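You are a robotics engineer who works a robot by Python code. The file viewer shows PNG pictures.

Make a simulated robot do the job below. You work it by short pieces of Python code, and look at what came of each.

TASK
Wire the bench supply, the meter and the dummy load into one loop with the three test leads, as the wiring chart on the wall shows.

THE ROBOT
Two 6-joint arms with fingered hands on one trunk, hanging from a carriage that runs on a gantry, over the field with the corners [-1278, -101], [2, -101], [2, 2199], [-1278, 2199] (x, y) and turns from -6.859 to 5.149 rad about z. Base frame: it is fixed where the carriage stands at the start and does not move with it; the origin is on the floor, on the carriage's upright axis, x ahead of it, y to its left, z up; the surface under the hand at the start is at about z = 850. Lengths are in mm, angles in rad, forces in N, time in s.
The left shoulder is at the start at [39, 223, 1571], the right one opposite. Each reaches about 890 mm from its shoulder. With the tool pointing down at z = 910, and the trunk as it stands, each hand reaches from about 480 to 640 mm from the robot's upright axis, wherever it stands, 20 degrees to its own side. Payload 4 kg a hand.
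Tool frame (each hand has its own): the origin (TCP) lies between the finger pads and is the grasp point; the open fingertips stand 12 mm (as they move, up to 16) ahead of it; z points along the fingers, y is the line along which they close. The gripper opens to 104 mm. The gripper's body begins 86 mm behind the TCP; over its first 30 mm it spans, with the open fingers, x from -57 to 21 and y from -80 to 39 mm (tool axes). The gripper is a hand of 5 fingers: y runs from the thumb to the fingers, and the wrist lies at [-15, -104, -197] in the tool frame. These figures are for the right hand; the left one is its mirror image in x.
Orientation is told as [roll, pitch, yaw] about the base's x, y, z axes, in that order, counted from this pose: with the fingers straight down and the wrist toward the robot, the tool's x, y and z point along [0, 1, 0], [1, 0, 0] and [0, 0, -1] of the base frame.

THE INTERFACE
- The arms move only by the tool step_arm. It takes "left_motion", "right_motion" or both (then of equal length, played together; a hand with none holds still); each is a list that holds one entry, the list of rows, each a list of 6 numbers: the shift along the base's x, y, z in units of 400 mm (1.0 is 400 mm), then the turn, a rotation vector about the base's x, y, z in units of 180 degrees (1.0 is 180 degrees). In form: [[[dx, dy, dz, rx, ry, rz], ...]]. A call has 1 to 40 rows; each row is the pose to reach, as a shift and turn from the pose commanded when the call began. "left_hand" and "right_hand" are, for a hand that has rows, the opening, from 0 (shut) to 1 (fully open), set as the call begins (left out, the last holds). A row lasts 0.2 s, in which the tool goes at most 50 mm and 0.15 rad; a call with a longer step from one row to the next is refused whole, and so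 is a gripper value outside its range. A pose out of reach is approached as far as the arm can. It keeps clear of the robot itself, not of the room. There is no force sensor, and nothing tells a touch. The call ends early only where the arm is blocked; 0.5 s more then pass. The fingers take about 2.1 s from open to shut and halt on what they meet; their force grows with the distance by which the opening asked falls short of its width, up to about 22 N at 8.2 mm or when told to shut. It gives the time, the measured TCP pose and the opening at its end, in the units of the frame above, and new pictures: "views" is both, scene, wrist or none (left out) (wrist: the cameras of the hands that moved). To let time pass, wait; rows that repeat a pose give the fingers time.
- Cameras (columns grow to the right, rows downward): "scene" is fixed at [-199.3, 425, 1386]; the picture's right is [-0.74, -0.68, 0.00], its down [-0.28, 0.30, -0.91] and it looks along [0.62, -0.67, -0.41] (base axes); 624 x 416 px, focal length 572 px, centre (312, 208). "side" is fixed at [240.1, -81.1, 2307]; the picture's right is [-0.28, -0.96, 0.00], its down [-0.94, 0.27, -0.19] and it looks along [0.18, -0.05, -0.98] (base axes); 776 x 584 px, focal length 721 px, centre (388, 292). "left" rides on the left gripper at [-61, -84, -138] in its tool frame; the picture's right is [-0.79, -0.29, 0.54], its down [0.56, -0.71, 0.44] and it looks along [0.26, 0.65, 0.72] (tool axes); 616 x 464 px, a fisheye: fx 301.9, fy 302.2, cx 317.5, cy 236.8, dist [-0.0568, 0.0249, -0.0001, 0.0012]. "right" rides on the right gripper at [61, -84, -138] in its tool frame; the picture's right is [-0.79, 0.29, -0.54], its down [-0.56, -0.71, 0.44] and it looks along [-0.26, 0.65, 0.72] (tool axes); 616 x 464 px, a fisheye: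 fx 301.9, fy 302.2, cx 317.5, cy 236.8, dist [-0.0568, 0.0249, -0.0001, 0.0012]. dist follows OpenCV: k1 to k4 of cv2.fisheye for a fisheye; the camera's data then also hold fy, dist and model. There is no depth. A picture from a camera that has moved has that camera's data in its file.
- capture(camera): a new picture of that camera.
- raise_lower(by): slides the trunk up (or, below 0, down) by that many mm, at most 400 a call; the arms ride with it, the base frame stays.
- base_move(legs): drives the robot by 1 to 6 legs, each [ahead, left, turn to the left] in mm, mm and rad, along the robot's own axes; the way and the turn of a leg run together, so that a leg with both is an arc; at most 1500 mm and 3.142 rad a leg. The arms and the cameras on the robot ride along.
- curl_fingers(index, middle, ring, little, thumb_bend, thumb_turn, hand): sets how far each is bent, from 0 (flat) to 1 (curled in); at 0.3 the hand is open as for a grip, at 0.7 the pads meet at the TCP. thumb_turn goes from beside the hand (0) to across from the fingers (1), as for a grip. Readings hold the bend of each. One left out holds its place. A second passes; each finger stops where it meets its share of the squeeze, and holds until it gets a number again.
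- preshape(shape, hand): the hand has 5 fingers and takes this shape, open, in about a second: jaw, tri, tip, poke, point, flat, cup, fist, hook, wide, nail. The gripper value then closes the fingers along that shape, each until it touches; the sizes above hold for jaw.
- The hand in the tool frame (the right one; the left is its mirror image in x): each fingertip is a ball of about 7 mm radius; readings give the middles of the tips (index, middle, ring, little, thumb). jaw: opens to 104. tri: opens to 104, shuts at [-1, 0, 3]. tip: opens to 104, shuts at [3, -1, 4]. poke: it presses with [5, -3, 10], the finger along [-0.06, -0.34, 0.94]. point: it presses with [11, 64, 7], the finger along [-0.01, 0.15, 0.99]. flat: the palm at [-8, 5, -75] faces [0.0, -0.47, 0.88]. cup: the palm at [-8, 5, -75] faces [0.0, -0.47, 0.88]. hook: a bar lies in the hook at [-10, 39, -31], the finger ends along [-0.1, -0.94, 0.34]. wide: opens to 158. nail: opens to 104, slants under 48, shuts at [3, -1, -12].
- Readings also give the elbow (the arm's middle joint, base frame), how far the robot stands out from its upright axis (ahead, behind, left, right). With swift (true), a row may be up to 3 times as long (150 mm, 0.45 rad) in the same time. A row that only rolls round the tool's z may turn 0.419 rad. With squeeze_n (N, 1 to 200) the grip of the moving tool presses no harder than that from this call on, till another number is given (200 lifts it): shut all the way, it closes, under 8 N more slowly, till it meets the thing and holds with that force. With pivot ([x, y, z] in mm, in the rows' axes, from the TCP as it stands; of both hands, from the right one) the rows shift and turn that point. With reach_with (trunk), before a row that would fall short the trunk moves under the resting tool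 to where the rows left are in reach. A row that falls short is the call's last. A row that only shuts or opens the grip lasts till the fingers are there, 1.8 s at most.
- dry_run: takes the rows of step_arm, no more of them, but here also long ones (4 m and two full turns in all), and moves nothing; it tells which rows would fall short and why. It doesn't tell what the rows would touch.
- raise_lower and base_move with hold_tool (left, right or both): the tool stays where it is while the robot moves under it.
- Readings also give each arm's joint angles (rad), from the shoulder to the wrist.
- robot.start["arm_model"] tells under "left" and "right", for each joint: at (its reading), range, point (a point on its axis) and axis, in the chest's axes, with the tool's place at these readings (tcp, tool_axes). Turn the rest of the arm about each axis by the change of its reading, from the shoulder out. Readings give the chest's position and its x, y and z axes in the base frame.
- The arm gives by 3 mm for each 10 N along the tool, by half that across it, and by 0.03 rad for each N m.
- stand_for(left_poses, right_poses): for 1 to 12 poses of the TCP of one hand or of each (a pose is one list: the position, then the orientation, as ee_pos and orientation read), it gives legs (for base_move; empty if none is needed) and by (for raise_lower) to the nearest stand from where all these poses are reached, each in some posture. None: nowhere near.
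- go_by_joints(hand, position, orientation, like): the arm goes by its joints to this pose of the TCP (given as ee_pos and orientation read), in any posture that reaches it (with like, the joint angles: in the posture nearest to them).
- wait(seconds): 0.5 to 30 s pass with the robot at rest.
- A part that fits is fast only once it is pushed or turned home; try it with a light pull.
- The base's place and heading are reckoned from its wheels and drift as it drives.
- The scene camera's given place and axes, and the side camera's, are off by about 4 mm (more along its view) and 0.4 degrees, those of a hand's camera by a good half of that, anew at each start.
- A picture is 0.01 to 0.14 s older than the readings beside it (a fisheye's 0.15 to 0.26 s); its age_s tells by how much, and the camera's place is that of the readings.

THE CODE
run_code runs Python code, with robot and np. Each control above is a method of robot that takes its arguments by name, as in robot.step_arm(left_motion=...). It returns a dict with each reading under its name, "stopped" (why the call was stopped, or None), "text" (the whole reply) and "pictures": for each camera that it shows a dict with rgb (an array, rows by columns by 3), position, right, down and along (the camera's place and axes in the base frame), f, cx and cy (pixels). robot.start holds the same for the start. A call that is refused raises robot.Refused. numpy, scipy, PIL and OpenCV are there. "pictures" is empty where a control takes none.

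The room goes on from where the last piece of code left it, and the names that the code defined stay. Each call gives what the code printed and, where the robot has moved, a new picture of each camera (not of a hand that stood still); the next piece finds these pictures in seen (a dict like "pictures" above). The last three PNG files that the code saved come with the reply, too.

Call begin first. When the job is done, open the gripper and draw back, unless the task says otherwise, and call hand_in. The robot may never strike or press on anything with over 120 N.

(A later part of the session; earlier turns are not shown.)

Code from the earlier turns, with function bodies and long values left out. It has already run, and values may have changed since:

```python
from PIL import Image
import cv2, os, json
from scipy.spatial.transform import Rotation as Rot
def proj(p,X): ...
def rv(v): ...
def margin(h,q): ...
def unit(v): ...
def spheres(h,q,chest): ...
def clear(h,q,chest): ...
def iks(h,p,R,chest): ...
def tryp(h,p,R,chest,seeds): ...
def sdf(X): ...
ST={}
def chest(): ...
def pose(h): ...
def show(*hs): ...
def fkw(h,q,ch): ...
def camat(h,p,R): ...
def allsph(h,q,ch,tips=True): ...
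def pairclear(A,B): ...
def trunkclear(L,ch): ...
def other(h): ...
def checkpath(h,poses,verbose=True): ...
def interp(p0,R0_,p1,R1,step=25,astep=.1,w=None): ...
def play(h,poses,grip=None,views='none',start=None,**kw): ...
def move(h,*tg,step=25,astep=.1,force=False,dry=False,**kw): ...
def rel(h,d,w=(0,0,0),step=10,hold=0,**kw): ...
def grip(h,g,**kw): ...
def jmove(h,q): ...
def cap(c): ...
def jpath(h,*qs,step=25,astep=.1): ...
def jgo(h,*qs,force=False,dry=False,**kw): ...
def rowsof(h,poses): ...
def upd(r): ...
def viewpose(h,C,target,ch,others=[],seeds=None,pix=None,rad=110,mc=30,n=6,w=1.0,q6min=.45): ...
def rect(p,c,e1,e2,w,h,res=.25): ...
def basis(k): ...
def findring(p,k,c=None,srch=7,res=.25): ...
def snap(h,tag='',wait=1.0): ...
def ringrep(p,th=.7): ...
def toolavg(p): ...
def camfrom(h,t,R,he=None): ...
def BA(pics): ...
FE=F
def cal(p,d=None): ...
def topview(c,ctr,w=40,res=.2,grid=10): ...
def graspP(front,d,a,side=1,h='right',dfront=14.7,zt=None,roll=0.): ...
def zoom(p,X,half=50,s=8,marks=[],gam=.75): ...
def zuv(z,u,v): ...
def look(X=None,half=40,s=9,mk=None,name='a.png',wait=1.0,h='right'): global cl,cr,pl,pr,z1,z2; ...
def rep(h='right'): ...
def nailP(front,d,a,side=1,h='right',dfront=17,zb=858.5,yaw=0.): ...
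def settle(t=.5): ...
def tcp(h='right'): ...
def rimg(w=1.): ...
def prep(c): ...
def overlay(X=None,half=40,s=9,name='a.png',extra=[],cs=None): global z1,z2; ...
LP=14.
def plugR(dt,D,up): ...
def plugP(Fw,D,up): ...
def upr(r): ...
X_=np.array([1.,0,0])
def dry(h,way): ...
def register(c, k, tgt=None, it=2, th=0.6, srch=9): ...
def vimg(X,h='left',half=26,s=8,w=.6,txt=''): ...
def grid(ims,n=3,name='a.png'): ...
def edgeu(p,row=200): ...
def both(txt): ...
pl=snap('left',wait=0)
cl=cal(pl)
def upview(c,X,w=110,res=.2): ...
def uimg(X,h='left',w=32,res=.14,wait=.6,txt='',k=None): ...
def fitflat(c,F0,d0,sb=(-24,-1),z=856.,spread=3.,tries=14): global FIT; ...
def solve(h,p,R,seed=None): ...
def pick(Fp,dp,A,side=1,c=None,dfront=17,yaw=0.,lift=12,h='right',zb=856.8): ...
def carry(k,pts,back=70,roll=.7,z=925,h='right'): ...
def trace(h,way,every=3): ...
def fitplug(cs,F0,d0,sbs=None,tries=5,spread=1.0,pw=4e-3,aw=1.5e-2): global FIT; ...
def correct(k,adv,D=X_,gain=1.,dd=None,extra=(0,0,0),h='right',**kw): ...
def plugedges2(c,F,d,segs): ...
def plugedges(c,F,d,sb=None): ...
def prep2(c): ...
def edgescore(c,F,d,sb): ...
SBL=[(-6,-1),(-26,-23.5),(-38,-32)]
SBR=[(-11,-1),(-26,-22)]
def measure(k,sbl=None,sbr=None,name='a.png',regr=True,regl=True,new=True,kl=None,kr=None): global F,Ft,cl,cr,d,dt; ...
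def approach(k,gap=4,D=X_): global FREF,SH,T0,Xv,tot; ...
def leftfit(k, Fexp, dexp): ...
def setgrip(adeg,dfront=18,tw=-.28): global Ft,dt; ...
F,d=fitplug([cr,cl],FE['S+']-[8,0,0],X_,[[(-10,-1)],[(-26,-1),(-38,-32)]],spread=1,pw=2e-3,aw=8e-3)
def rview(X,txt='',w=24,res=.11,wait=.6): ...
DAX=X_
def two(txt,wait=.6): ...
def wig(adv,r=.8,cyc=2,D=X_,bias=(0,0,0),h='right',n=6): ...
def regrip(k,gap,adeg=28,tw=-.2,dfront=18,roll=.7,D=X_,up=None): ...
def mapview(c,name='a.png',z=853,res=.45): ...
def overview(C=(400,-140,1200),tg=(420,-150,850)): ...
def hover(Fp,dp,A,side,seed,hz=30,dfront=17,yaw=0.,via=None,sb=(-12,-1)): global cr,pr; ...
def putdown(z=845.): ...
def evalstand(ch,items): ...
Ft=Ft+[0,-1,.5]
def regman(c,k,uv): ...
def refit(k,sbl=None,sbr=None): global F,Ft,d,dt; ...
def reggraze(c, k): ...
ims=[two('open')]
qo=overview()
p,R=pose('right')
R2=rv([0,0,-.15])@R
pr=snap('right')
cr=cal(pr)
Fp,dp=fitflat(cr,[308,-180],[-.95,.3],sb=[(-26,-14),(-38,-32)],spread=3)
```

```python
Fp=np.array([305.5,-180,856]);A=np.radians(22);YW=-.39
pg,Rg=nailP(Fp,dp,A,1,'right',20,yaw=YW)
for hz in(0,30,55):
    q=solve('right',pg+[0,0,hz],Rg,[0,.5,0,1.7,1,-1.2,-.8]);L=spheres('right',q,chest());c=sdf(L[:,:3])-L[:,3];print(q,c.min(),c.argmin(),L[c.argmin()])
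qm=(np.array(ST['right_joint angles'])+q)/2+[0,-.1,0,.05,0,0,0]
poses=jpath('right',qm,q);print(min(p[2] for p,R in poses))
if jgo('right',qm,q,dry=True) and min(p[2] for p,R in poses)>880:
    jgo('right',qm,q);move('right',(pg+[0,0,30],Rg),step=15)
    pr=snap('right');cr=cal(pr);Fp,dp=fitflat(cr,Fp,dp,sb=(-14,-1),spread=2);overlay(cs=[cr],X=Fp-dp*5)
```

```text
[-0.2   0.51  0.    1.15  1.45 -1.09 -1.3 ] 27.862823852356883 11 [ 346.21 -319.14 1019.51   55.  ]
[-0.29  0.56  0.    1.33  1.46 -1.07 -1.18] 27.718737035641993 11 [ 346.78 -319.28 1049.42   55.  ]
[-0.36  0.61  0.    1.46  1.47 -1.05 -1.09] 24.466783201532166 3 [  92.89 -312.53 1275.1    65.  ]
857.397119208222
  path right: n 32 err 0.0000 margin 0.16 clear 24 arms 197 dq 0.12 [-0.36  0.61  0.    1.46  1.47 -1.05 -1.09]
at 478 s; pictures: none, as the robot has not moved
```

```python
def swing(p1,R1,via,n=4,sense=1):
    # level path with yaw turning in the given sense
    p,R=pose('right');w=Rot.from_matrix(R1@R.T).as_rotvec()
    if w[2]*sense<0: w=w-unit(w)*2*np.pi
    way=[]
    for k in np.arange(1,n+1)/n:
        pk=(1-k)**2*p+2*k*(1-k)*np.array(via)+k*k*np.array(p1);way.append((pk,rv(w*k)@R))
    return way
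way=swing(pg+[0,0,55],Rg,[370,-140,930]);trace('right',way,5)
if move('right',*way,dry=True):
    move('right',*way,(pg+[0,0,30],Rg))
    pr=snap('right');cr=cal(pr);Fp,dp=fitflat(cr,Fp,dp,sb=(-14,-1),spread=2);overlay(cs=[cr],X=Fp-dp*5)
```

```text
0 [ 322.95 -184.28  915.02] [-0.38 -0.06  0.    1.56 -0.7  -1.4   2.29] 0.000 110 16 [ 289.68 -179.24 1000.42   40.  ]
5 [ 334.69 -173.17  918.13] [-0.49 -0.02  0.    1.64 -0.71 -1.09  1.98] 0.000 113 16 [ 301.78 -186.96 1002.69   40.  ]
10 [ 342.   -166.18  919.12] [-0.58  0.07  0.    1.69 -0.56 -0.78  1.63] 0.000 112 16 [ 317.58 -196.72 1002.15   40.  ]
15 [ 346.36 -161.93  918.7 ] [-0.62  0.21  0.    1.73 -0.18 -0.56  1.1 ] 0.000 110 16 [ 336.86 -203.81  999.81   40.  ]
20 [ 343.32 -164.53  914.74] [-0.62  0.39  0.    1.75  0.51 -0.49  0.33] 0.000 62 3 [ -12.12 -275.15 1272.65   65.  ]
25 [ 337.34 -169.87  909.38] [-0.54  0.57  0.    1.68  1.19 -0.64 -0.45] 0.000 20 3 [  37.65 -316.83 1286.01   65.  ]
30 [ 326.91 -179.32  901.89] [-0.39  0.62  0.    1.5   1.47 -0.98 -1.01] 0.000 20 3 [  84.36 -316.64 1278.7    65.  ]
  path right: n 32 err 0.0000 margin 0.14 clear 15 arms 204 dq 0.16 [-0.36  0.61  0.    1.46  1.47 -1.05 -1.09]
  path right: n 33 err 0.0001 margin 0.14 clear 15 arms 204 dq 0.16 [-0.29  0.56  0.    1.33  1.46 -1.07 -1.18]
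  off [ 0.47  0.81 -3.39] [ 0.35 -0.2  -0.02]
  flat fit -0.96 [ 308.57 -182.85  856.  ] [-1.    0.09  0.  ]
at 487 s; pictures: scene, right, side, a.png
```

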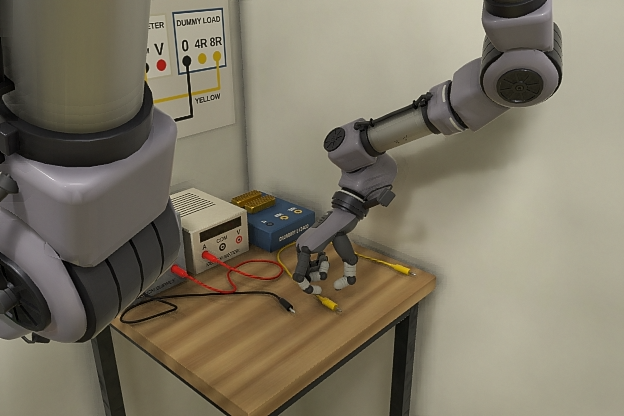

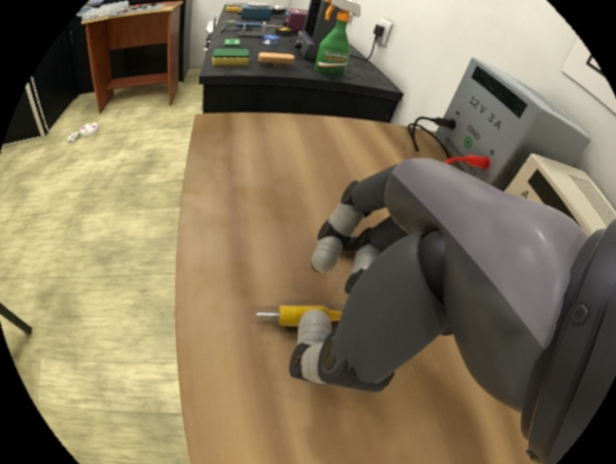

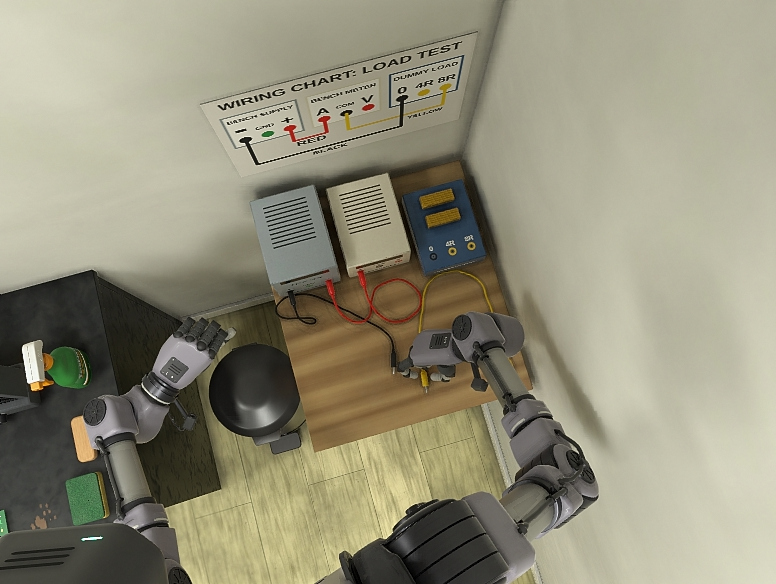

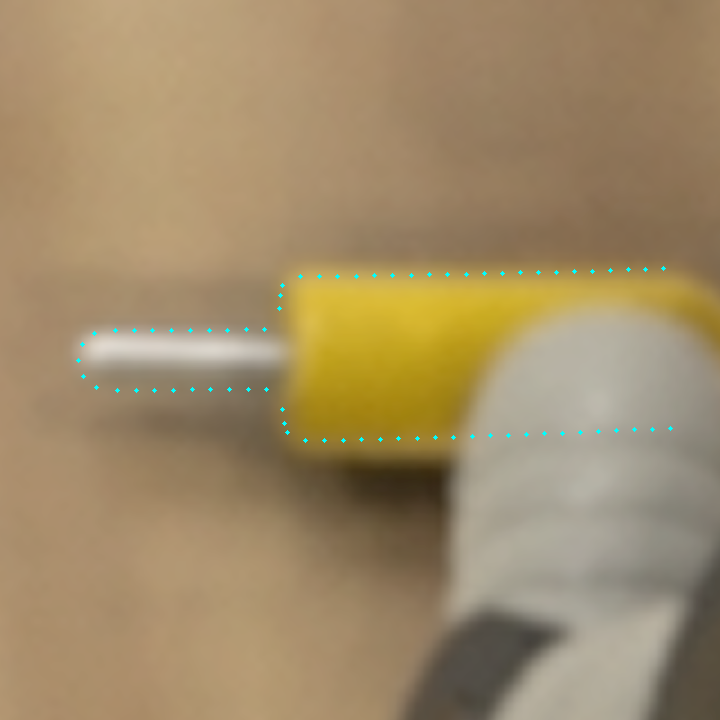

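```python
RB=5.9
Fp,dp=fitflat(cr,Fp,dp,sb=(-14,-1),spread=1,z=856.4)
pick(Fp,dp,A,dfront=19.5,yaw=YW,zb=857.2)
p1=snap('right');rep();Image.fromarray(p1['rgb'][230:370,230:400]).resize((850,700),Image.BICUBIC).save('c.png')
setgrip(20,21,-.35);Ft=Ft+[0,-1,.5]
p,R=pose('right')
way=carry('MC',[(140,(340,-140),.05),(100,(385,-145),.2),(60,(430,-152),.35),(30,(460,-158),.5),(0,(490,-160),.65)],back=50,roll=.65,z=925)
way=[(p+[0,5,15],None),(p+[10,30,45],None)]+way[1:]
trace('right',way,6)
if ST['right_gripper_width']>3 and move('right',*way,dry=True):
    move('right',*way,step=20);measure('MC')
```

```text
flat fit -0.92 [ 308.61 -182.89  856.4 ] [-1.    0.08  0.  ]
[328.4, -181.9, 850.8] [0.385, 0.0, 1.096] w 24.6 [[8.3, 19.7, -12.5], [-9.9, -3.8, -47.3], [1.0, -20.3, -12.3]]
[328.1, -182.4, 845.8] [0.385, 0.001, 1.096] w 25.3 [[8.3, 19.7, -12.5], [-9.9, -3.8, -47.3], [1.9, -20.3, -13.1]]
[327.3, -183.9, 845.6] [0.385, 0.001, 1.096] w 7.1 [[6.1, 6.4, -12.1], [-10.1, -2.8, -56.8], [1.4, -13.5, -14.0]]
[325.2, -182.5, 856.5] [0.385, 0.0, 1.096] w 6.5 [[6.1, 6.4, -12.1], [-9.7, -2.5, -54.5], [0.2, -14.6, -12.4]]
0 [ 325.2 -177.5  871.5] [-0.26  0.54  0.    1.3   1.43 -1.12 -1.22] 0.000 33 11 [ 354.48 -314.25 1045.46   55.  ]
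6 [ 348.13 -152.62  907.89] [-0.41  0.53  0.    1.63  1.14 -0.9  -0.62] 0.000 42 3 [  66.82 -294.64 1264.33   65.  ]
12 [ 369.38 -157.89  912.65] [-0.45  0.42  0.    1.71  0.64 -0.81  0.1 ] 0.000 67 3 [  39.12 -269.77 1253.65   65.  ]
18 [ 392.24 -166.94  912.59] [-0.4   0.33  0.    1.68  0.27 -0.9   0.76] 0.000 97 3 [  41.83 -239.61 1238.04   65.  ]
24 [ 413.77 -169.48  912.71] [-0.3   0.29  0.    1.62  0.13 -1.1   1.29] 0.000 100 16 [ 412.58 -218.72  990.16   40.  ]
30 [ 435.56 -166.33  913.1 ] [-0.2   0.29  0.    1.56  0.19 -1.28  1.77] 0.000 97 16 [ 416.2  -217.29  986.93   40.  ]
36 [ 463.34 -156.33  913.75] [-0.13  0.3   0.    1.51  0.32 -1.33  2.25] 0.000 92 16 [ 422.06 -201.47  982.18   40.  ]
  path right: n 40 err 0.0000 margin 0.47 clear 33 arms 206 dq 0.13 [-0.    0.27  0.    1.25  0.33 -1.21  2.26]
  path right: n 42 err 0.0000 margin 0.47 clear 33 arms 206 dq 0.13 [-0.    0.27  0.    1.25  0.33 -1.21  2.26]
  off [1.86 1.88 2.32] [ 0.03 -0.03 -0.27]
tcp [ 491.24 -151.56  877.89] [ 0.02  0.72 -2.06] w 5.4 tips [[5.5, 6.3, -11.4], [-9.1, -3.8, -53.6], [1.0, -14.8, -13.5]]
 reg r [-0.31 -2.09 -0.72] 0.86
 reg l [0.72 0.29 0.18] 0.83
  fit score -2.11 axial split 1.9
 Ft [ 20.12 -10.28  -2.51] dt [ 0.9  -0.3   0.32] d [99.84 -4.94 -2.86] F-sock [-49.41   1.45  -1.14] tip [-35.43   0.76  -1.54]
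at 505 s; pictures: scene, right, side, c.png, b.png, a.png
```

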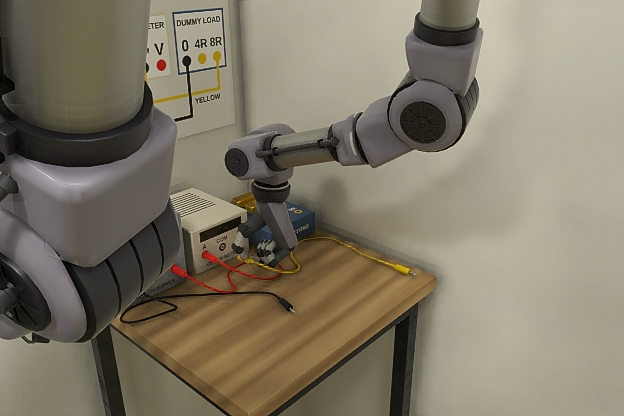

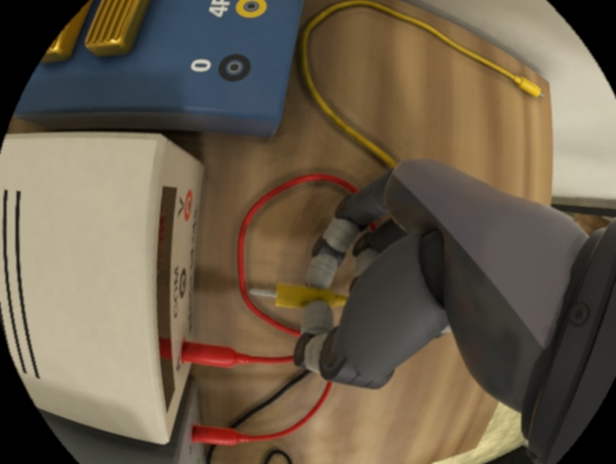

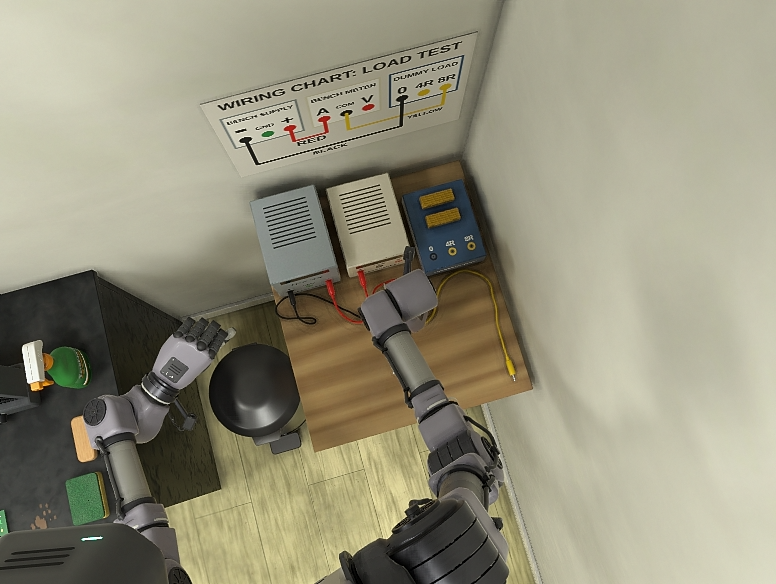

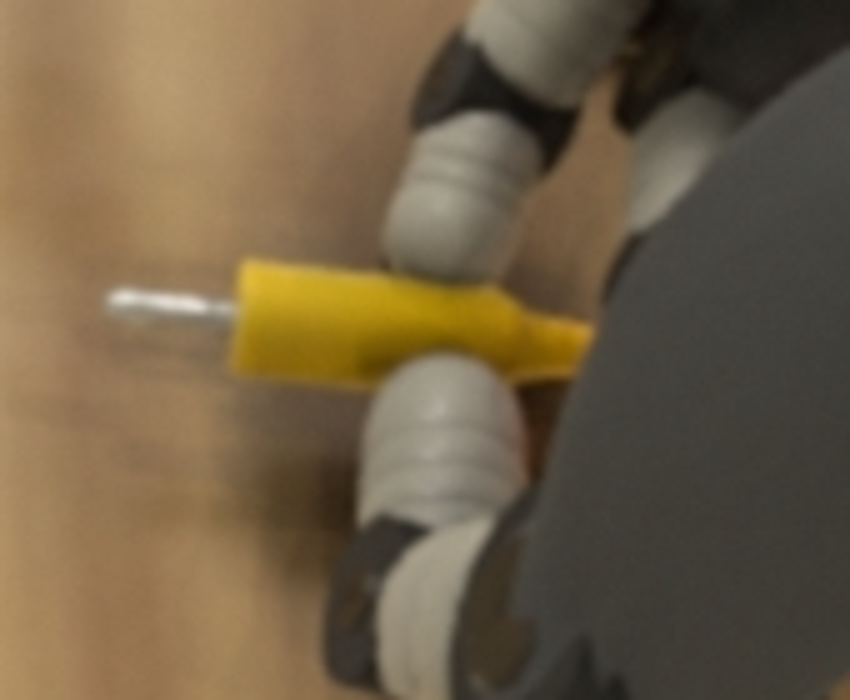

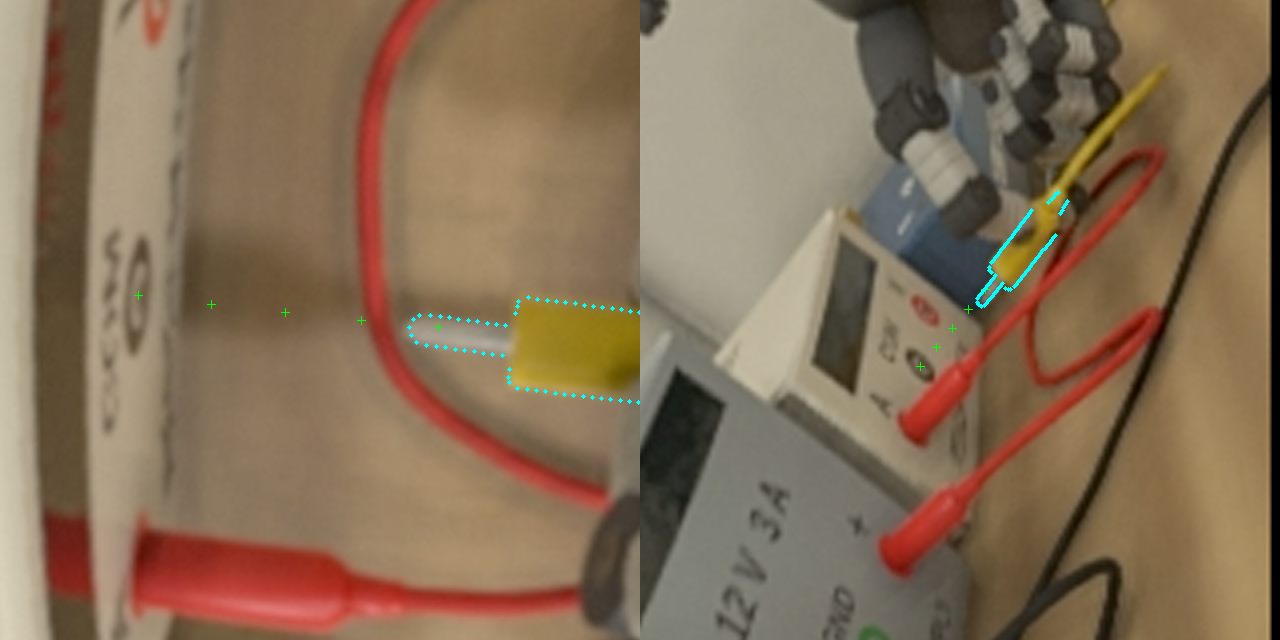

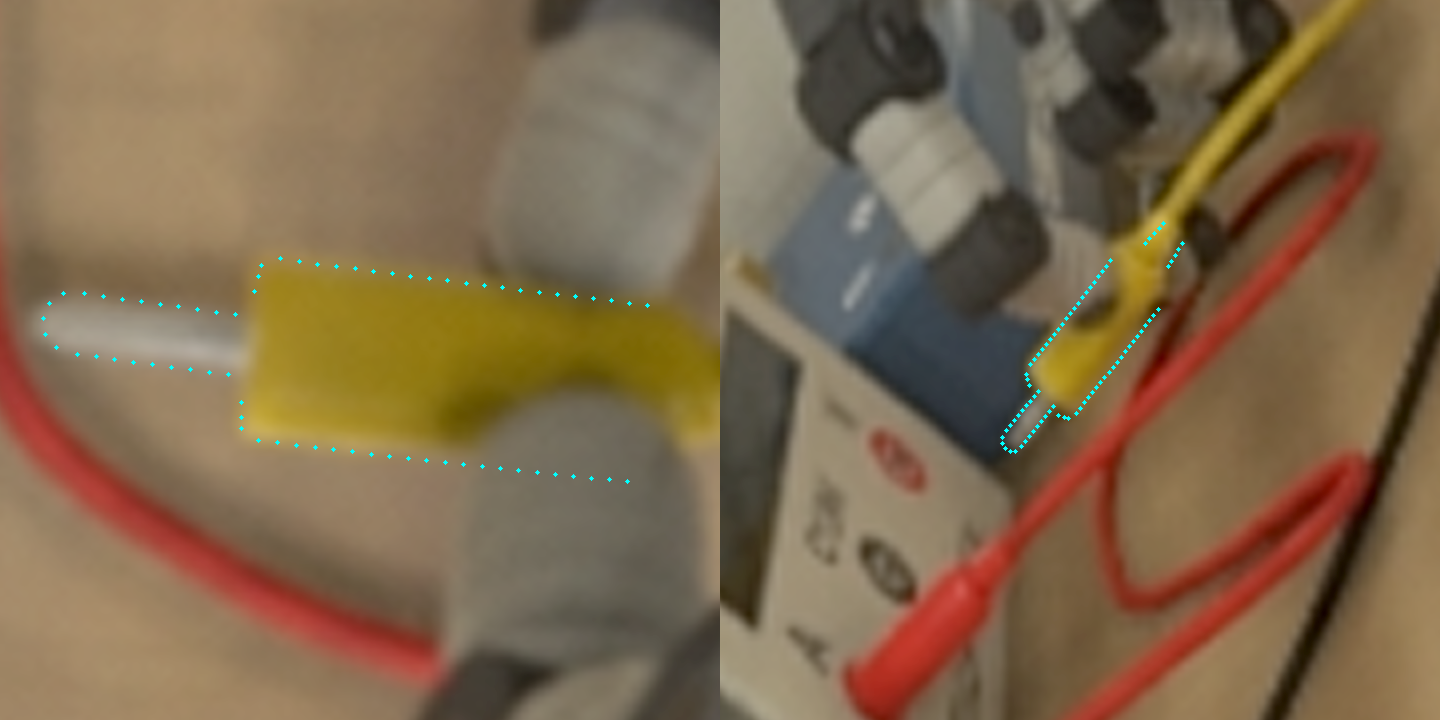

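```python
import inspect,time
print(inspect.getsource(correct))
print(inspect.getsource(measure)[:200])
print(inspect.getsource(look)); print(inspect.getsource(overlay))
print(LP,RB,SBL,SBR,DAX)
RB=5.6
measure('MC')
```

```text
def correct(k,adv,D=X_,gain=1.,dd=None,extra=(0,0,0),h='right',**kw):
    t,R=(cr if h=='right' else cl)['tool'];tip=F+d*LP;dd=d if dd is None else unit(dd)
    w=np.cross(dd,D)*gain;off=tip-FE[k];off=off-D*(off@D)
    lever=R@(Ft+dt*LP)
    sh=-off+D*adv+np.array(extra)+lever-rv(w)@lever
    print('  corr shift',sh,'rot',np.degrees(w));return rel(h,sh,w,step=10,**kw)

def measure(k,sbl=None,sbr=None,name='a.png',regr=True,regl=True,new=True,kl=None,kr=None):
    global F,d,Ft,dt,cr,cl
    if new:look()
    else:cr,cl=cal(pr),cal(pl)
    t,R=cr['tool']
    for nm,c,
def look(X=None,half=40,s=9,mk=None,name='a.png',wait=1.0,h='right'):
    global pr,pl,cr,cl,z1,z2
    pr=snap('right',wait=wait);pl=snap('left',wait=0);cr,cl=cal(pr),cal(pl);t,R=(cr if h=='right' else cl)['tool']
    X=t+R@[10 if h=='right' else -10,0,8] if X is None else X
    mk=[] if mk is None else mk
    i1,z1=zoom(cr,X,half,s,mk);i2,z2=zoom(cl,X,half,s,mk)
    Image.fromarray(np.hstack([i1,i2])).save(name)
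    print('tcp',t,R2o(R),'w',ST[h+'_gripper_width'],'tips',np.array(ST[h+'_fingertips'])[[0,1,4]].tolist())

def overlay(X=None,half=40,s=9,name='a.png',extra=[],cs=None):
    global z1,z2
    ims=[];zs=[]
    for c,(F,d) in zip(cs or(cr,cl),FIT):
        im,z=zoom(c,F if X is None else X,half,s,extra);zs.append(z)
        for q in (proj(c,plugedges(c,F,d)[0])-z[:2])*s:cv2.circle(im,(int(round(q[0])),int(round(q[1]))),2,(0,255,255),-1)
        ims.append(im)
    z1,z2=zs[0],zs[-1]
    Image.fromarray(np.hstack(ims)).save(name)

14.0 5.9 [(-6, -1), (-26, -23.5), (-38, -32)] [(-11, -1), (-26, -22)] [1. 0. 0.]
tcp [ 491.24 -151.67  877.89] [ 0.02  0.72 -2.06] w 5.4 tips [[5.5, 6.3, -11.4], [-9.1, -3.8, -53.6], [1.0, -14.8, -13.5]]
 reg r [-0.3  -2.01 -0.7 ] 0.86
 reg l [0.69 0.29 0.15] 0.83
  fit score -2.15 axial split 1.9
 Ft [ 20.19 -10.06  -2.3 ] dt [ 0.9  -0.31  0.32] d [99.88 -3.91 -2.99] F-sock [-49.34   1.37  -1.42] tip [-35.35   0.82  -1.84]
at 506 s; pictures: scene, side, b.png, a.png
```

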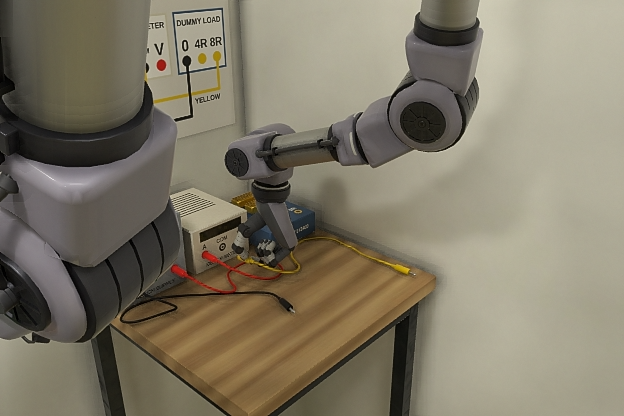

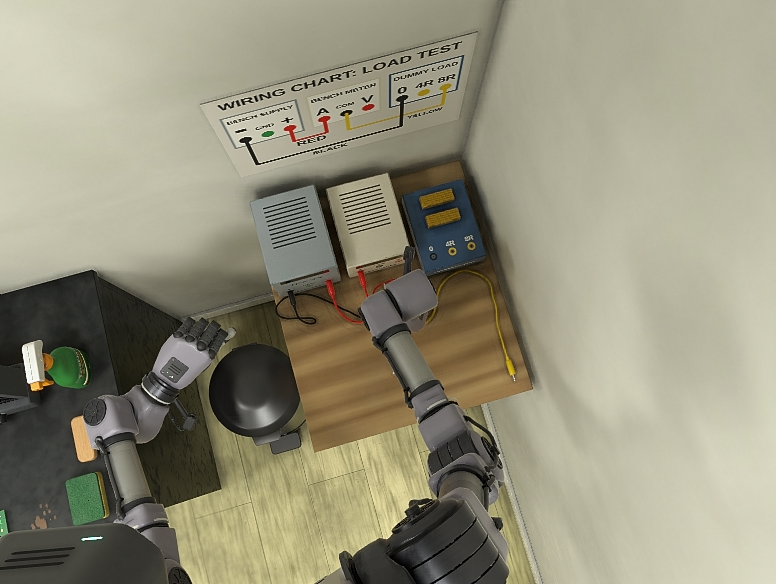

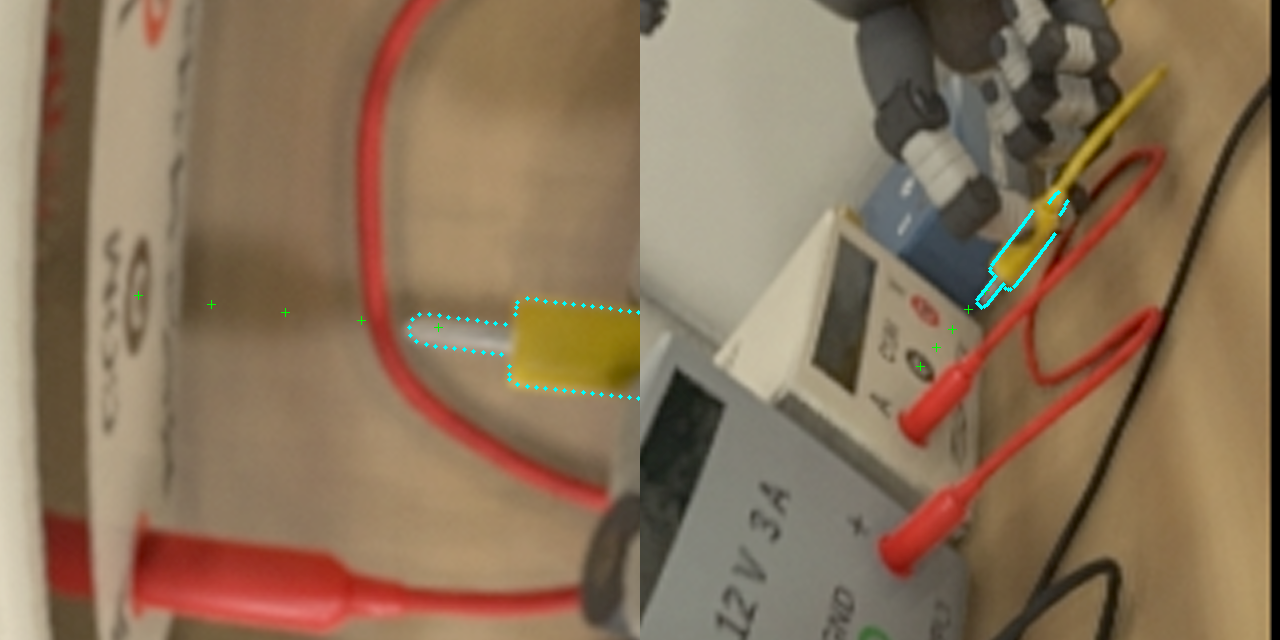

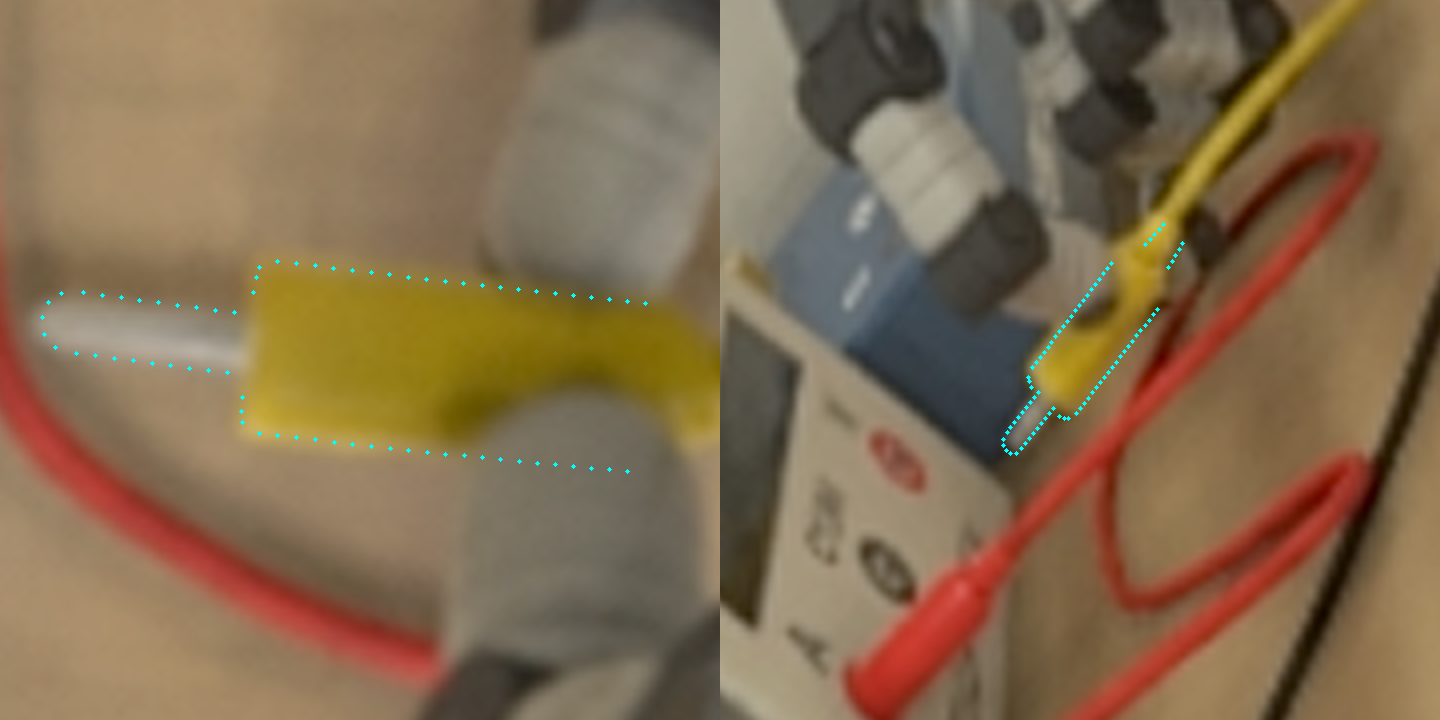

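```python
correct('MC',26,dd=[1,-.025,-.02]);measure('MC')
```

```text
corr shift [26.06 -1.68  1.15] rot [ 0.   -1.15  1.43]
tcp [ 518.62 -153.45  878.4 ] [ 0.04  0.73 -2.02] w 5.4 tips [[5.5, 6.3, -11.4], [-9.1, -3.8, -53.6], [1.0, -14.8, -13.5]]
 reg r None None
 reg l [0.71 0.32 0.11] 0.84
  fit score -1.98 axial split -1.0
 Ft [20.08 -9.83 -1.96] dt [ 0.89 -0.3   0.33] d [99.97 -1.41 -2.08] F-sock [-23.22   2.2   -0.2 ] tip [-9.22  2.   -0.49]
at 508 s; pictures: scene, right, side, b.png, a.png
```

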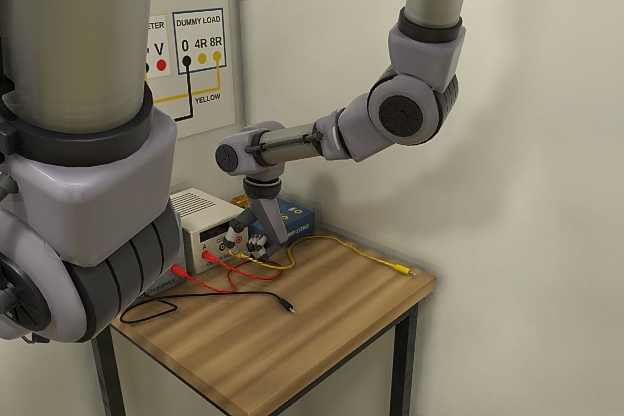

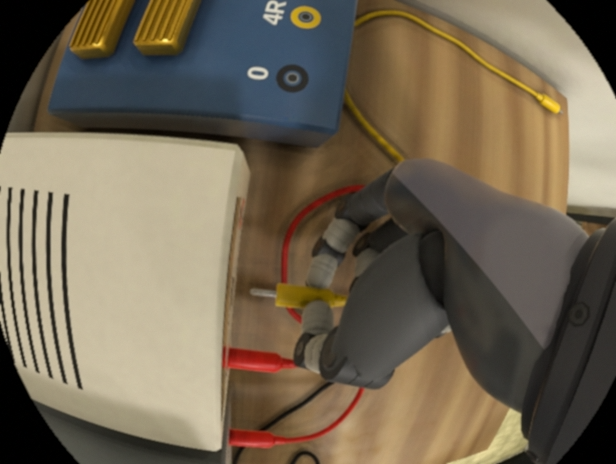

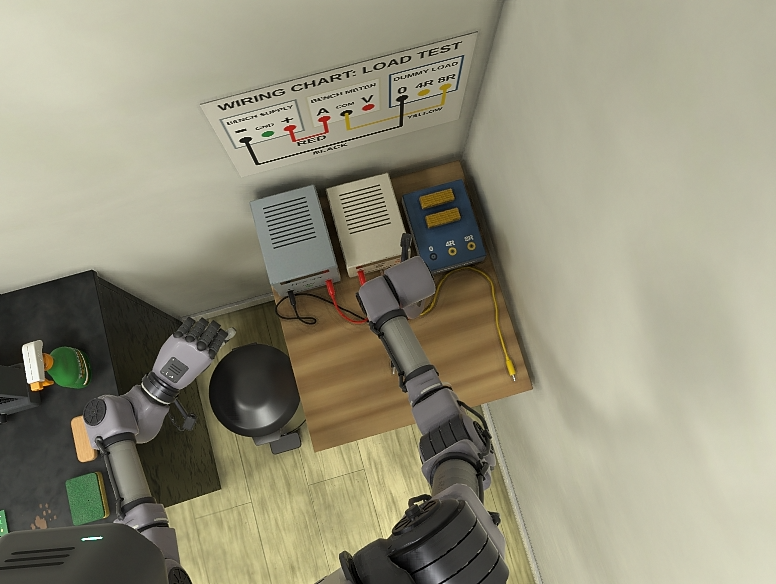

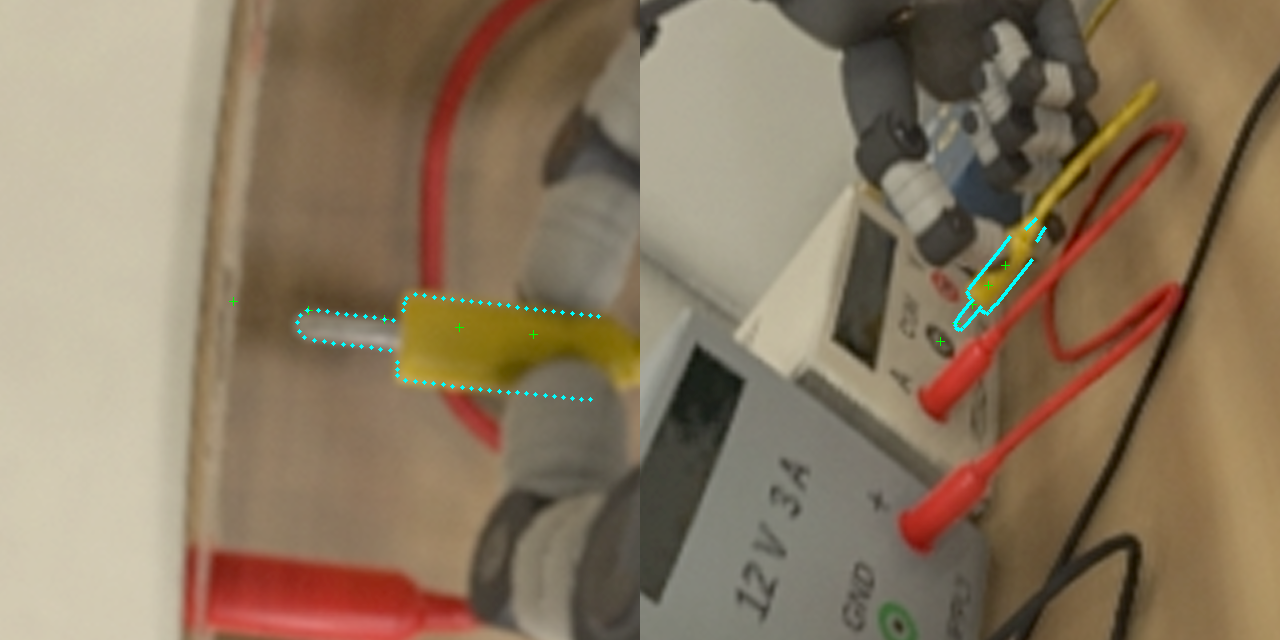

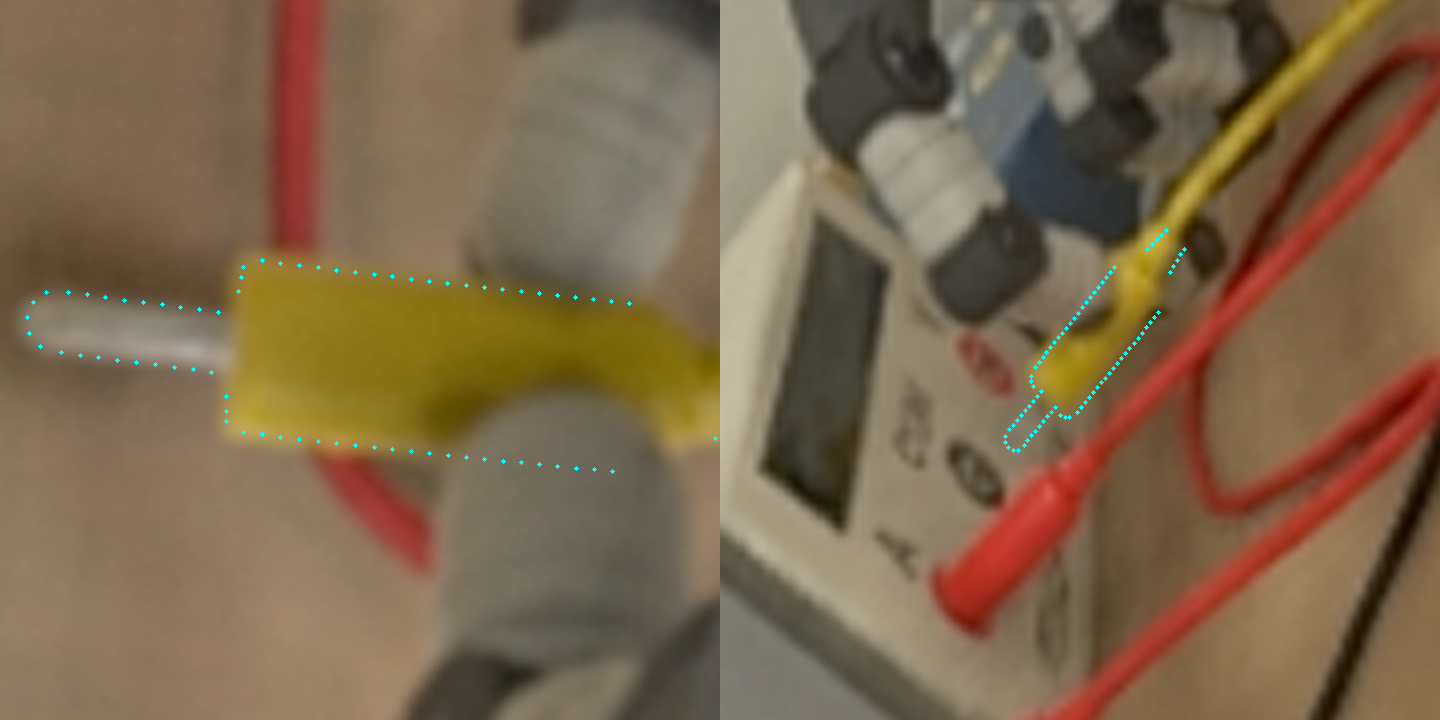

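```python
c=cal(pr)
COL='red'
for dy in np.arange(0,4.1,.5):
    print(dy, round(edgescore(c,FE['MA']+[0,dy,0],X_,(-22,-4)),3))
COL='yellow'
v=unit(FE['MC']-c['position']);print(v,c['position'])
im=rect(c,(FE['MC']+FE['MA'])/2-[10,0,0],np.array([-1.,0,0]),np.array([0,1.,0]),35,35,.08)
im=(255*(im/255.)**.8).astype(np.uint8)
for y in (-20.1,20.1):
    for x in range(0,im.shape[1],20):cv2.circle(im,(x,int((35+y)/.08)),1,(0,255,0),-1)
Image.fromarray(im).save('a.png')
```

```text
0.0 0.534
0.5 0.458
1.0 0.396
1.5 0.434
2.0 0.497
2.5 0.598
3.0 0.814
3.5 0.941
4.0 0.989
[ 0.05  0.29 -0.96] [ 553.98 -205.15 1038.53]
at 508 s; pictures: a.png
```

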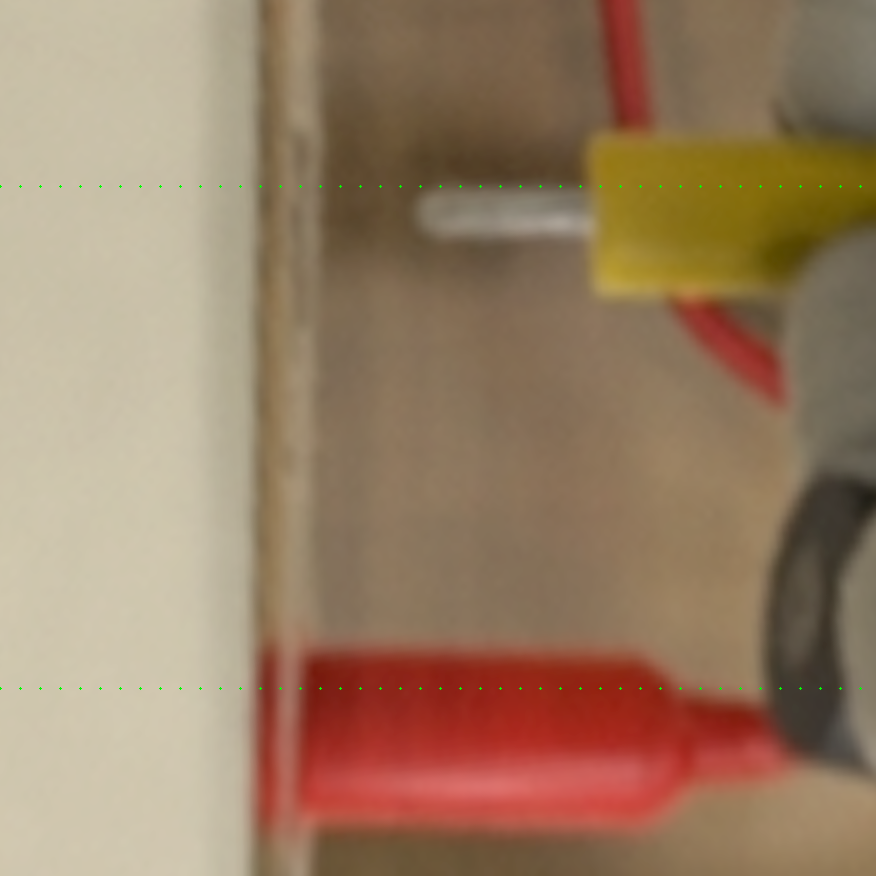

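```python
cr=cal(pr)
regman(cr,'MC',proj(cr,FE['MC']+[0,3.25,0]).reshape(-1))
refit('MC')
overlay(X=(F+FE['MC'])/2,half=45,s=8,extra=[FE['MC']-[j,0,0] for j in(0,10,20,30,40)])
```

```text
manual reg [ 0.05 -2.94 -0.95]
  fit score -1.99 axial split 0.2
 Ft [20.06 -9.81 -1.9 ] dt [ 0.89 -0.3   0.33] d [99.97 -1.36 -2.21] F-sock [-22.6   -0.72  -1.23] tip [-8.6  -0.91 -1.54]
at 508 s; pictures: a.png
```

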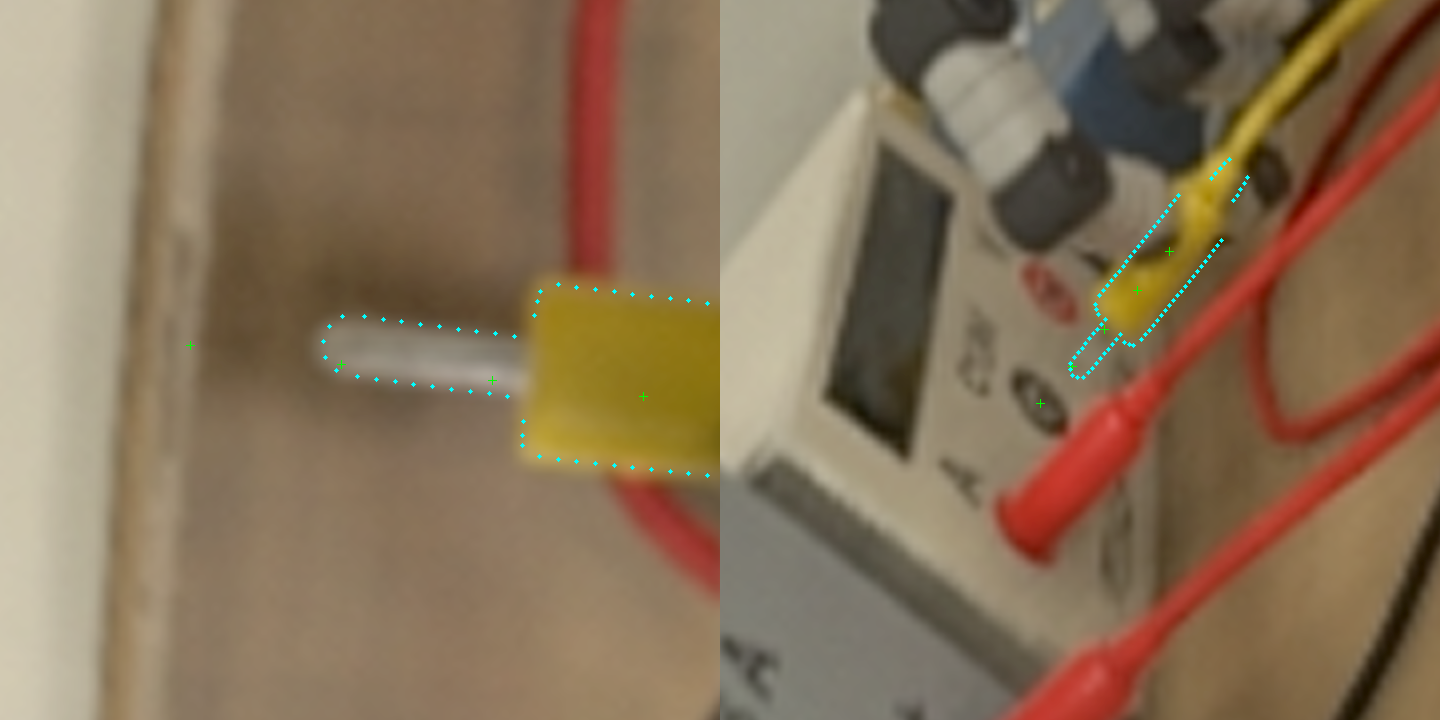

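```python
SH=cl['position']-cal(pl)['position']; Xv=FE['MC']-[15,0,0]
correct('MC',6.3,dd=[1,-.005,-.012],extra=(0,0,-.2))
im=two('gap 2');Image.fromarray(im).resize((im.shape[1]*2,im.shape[0]*2),Image.BICUBIC).save('a.png')
leftfit('MC',FE['MC']-[16.3,0,0],X_)
```

```text
corr shift [6.38 0.74 0.92] rot [ 0.   -0.69  0.29]
[523.2, -154.3, 880.4] [0.057, 0.733, -2.0] w 5.4 [[5.5, 6.3, -11.4], [-9.1, -3.8, -53.6], [1.0, -14.8, -13.5]]
    left: front gap 17.5 across 1.3 tilt -1.0 deg  score -0.99
at 509 s; pictures: scene, right, side, a.png
```

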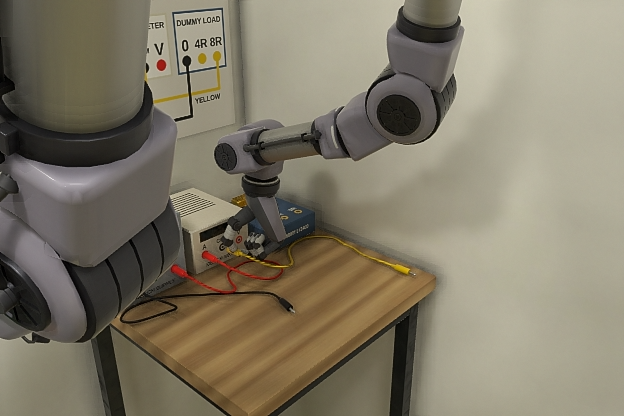

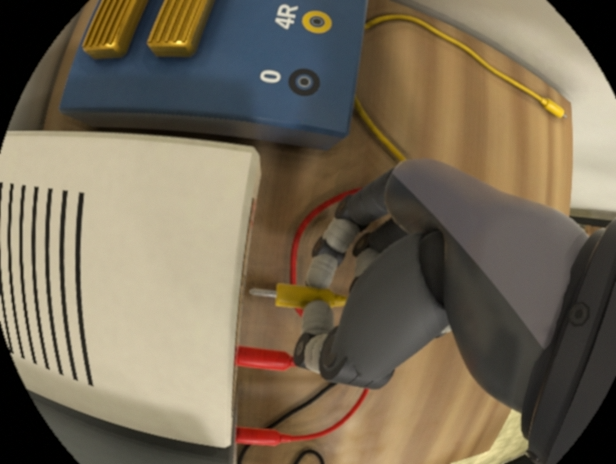

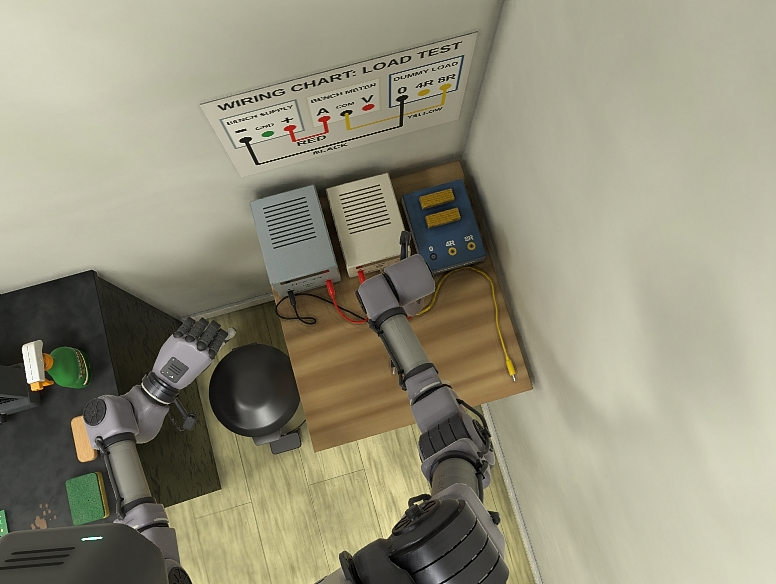

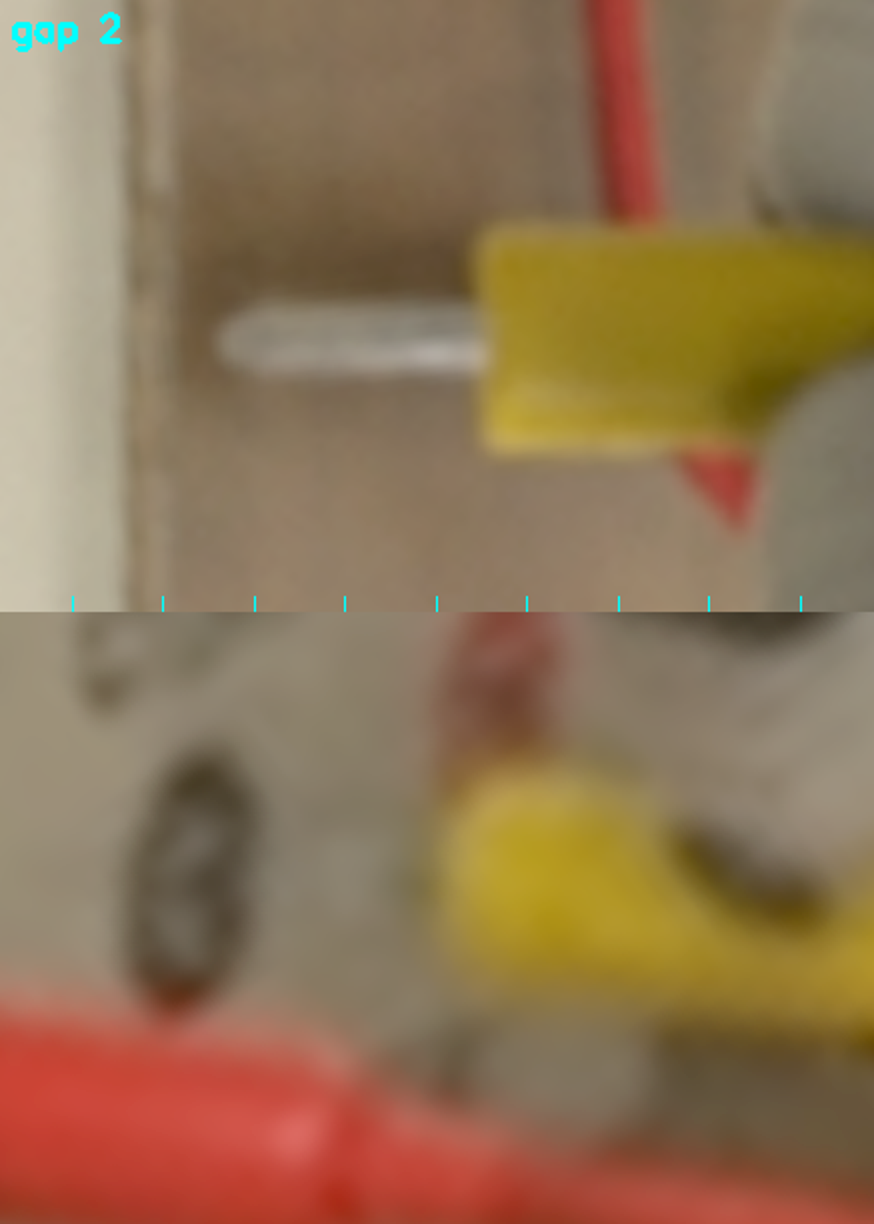

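```python
def regplug(c,k,col,seg=(-22,-4),rb=None,D=X_):
    global COL,RB
    old=(COL,RB);COL=col;RB=rb or RB
    v=unit(FE[k]-c['position']);n=unit(np.cross(D,v))
    ss=np.arange(-6,6.01,.1);sc=[edgescore(c,FE[k]+n*s,D,seg) for s in ss];s=ss[int(np.argmax(sc))]
    COL,RB=old;print('  plug ref shift',-n*s,round(max(sc),2));return -n*s
look(wait=0)
print(register(cl,'MC')[0]);print(regplug(cl,'MA','red'))
sh=regplug(cr,'MA','red');cr['position']=cr['position']+sh
refit('MC')
overlay(X=(F+FE['MC'])/2,half=30,s=12,extra=[FE['MC']-[j,0,0] for j in(0,10,20,30,40)])
```

```text
tcp [ 523.61 -154.4   880.02] [ 0.06  0.73 -2.  ] w 5.4 tips [[5.5, 6.3, -11.4], [-9.1, -3.8, -53.6], [1.0, -14.8, -13.5]]
[0.79 0.33 0.17]
  plug ref shift [-0.   -0.04  0.09] 1.21
[-0.   -0.04  0.09]
  plug ref shift [ 0.   -2.   -1.13] 1.03
  fit score -2.02 axial split -0.1
 Ft [ 20.56 -10.16  -2.19] dt [ 0.89 -0.29  0.34] d [99.97 -0.24 -2.25] F-sock [-17.43  -0.76   0.96] tip [-3.44 -0.8   0.64]
at 509 s; pictures: a.png
```

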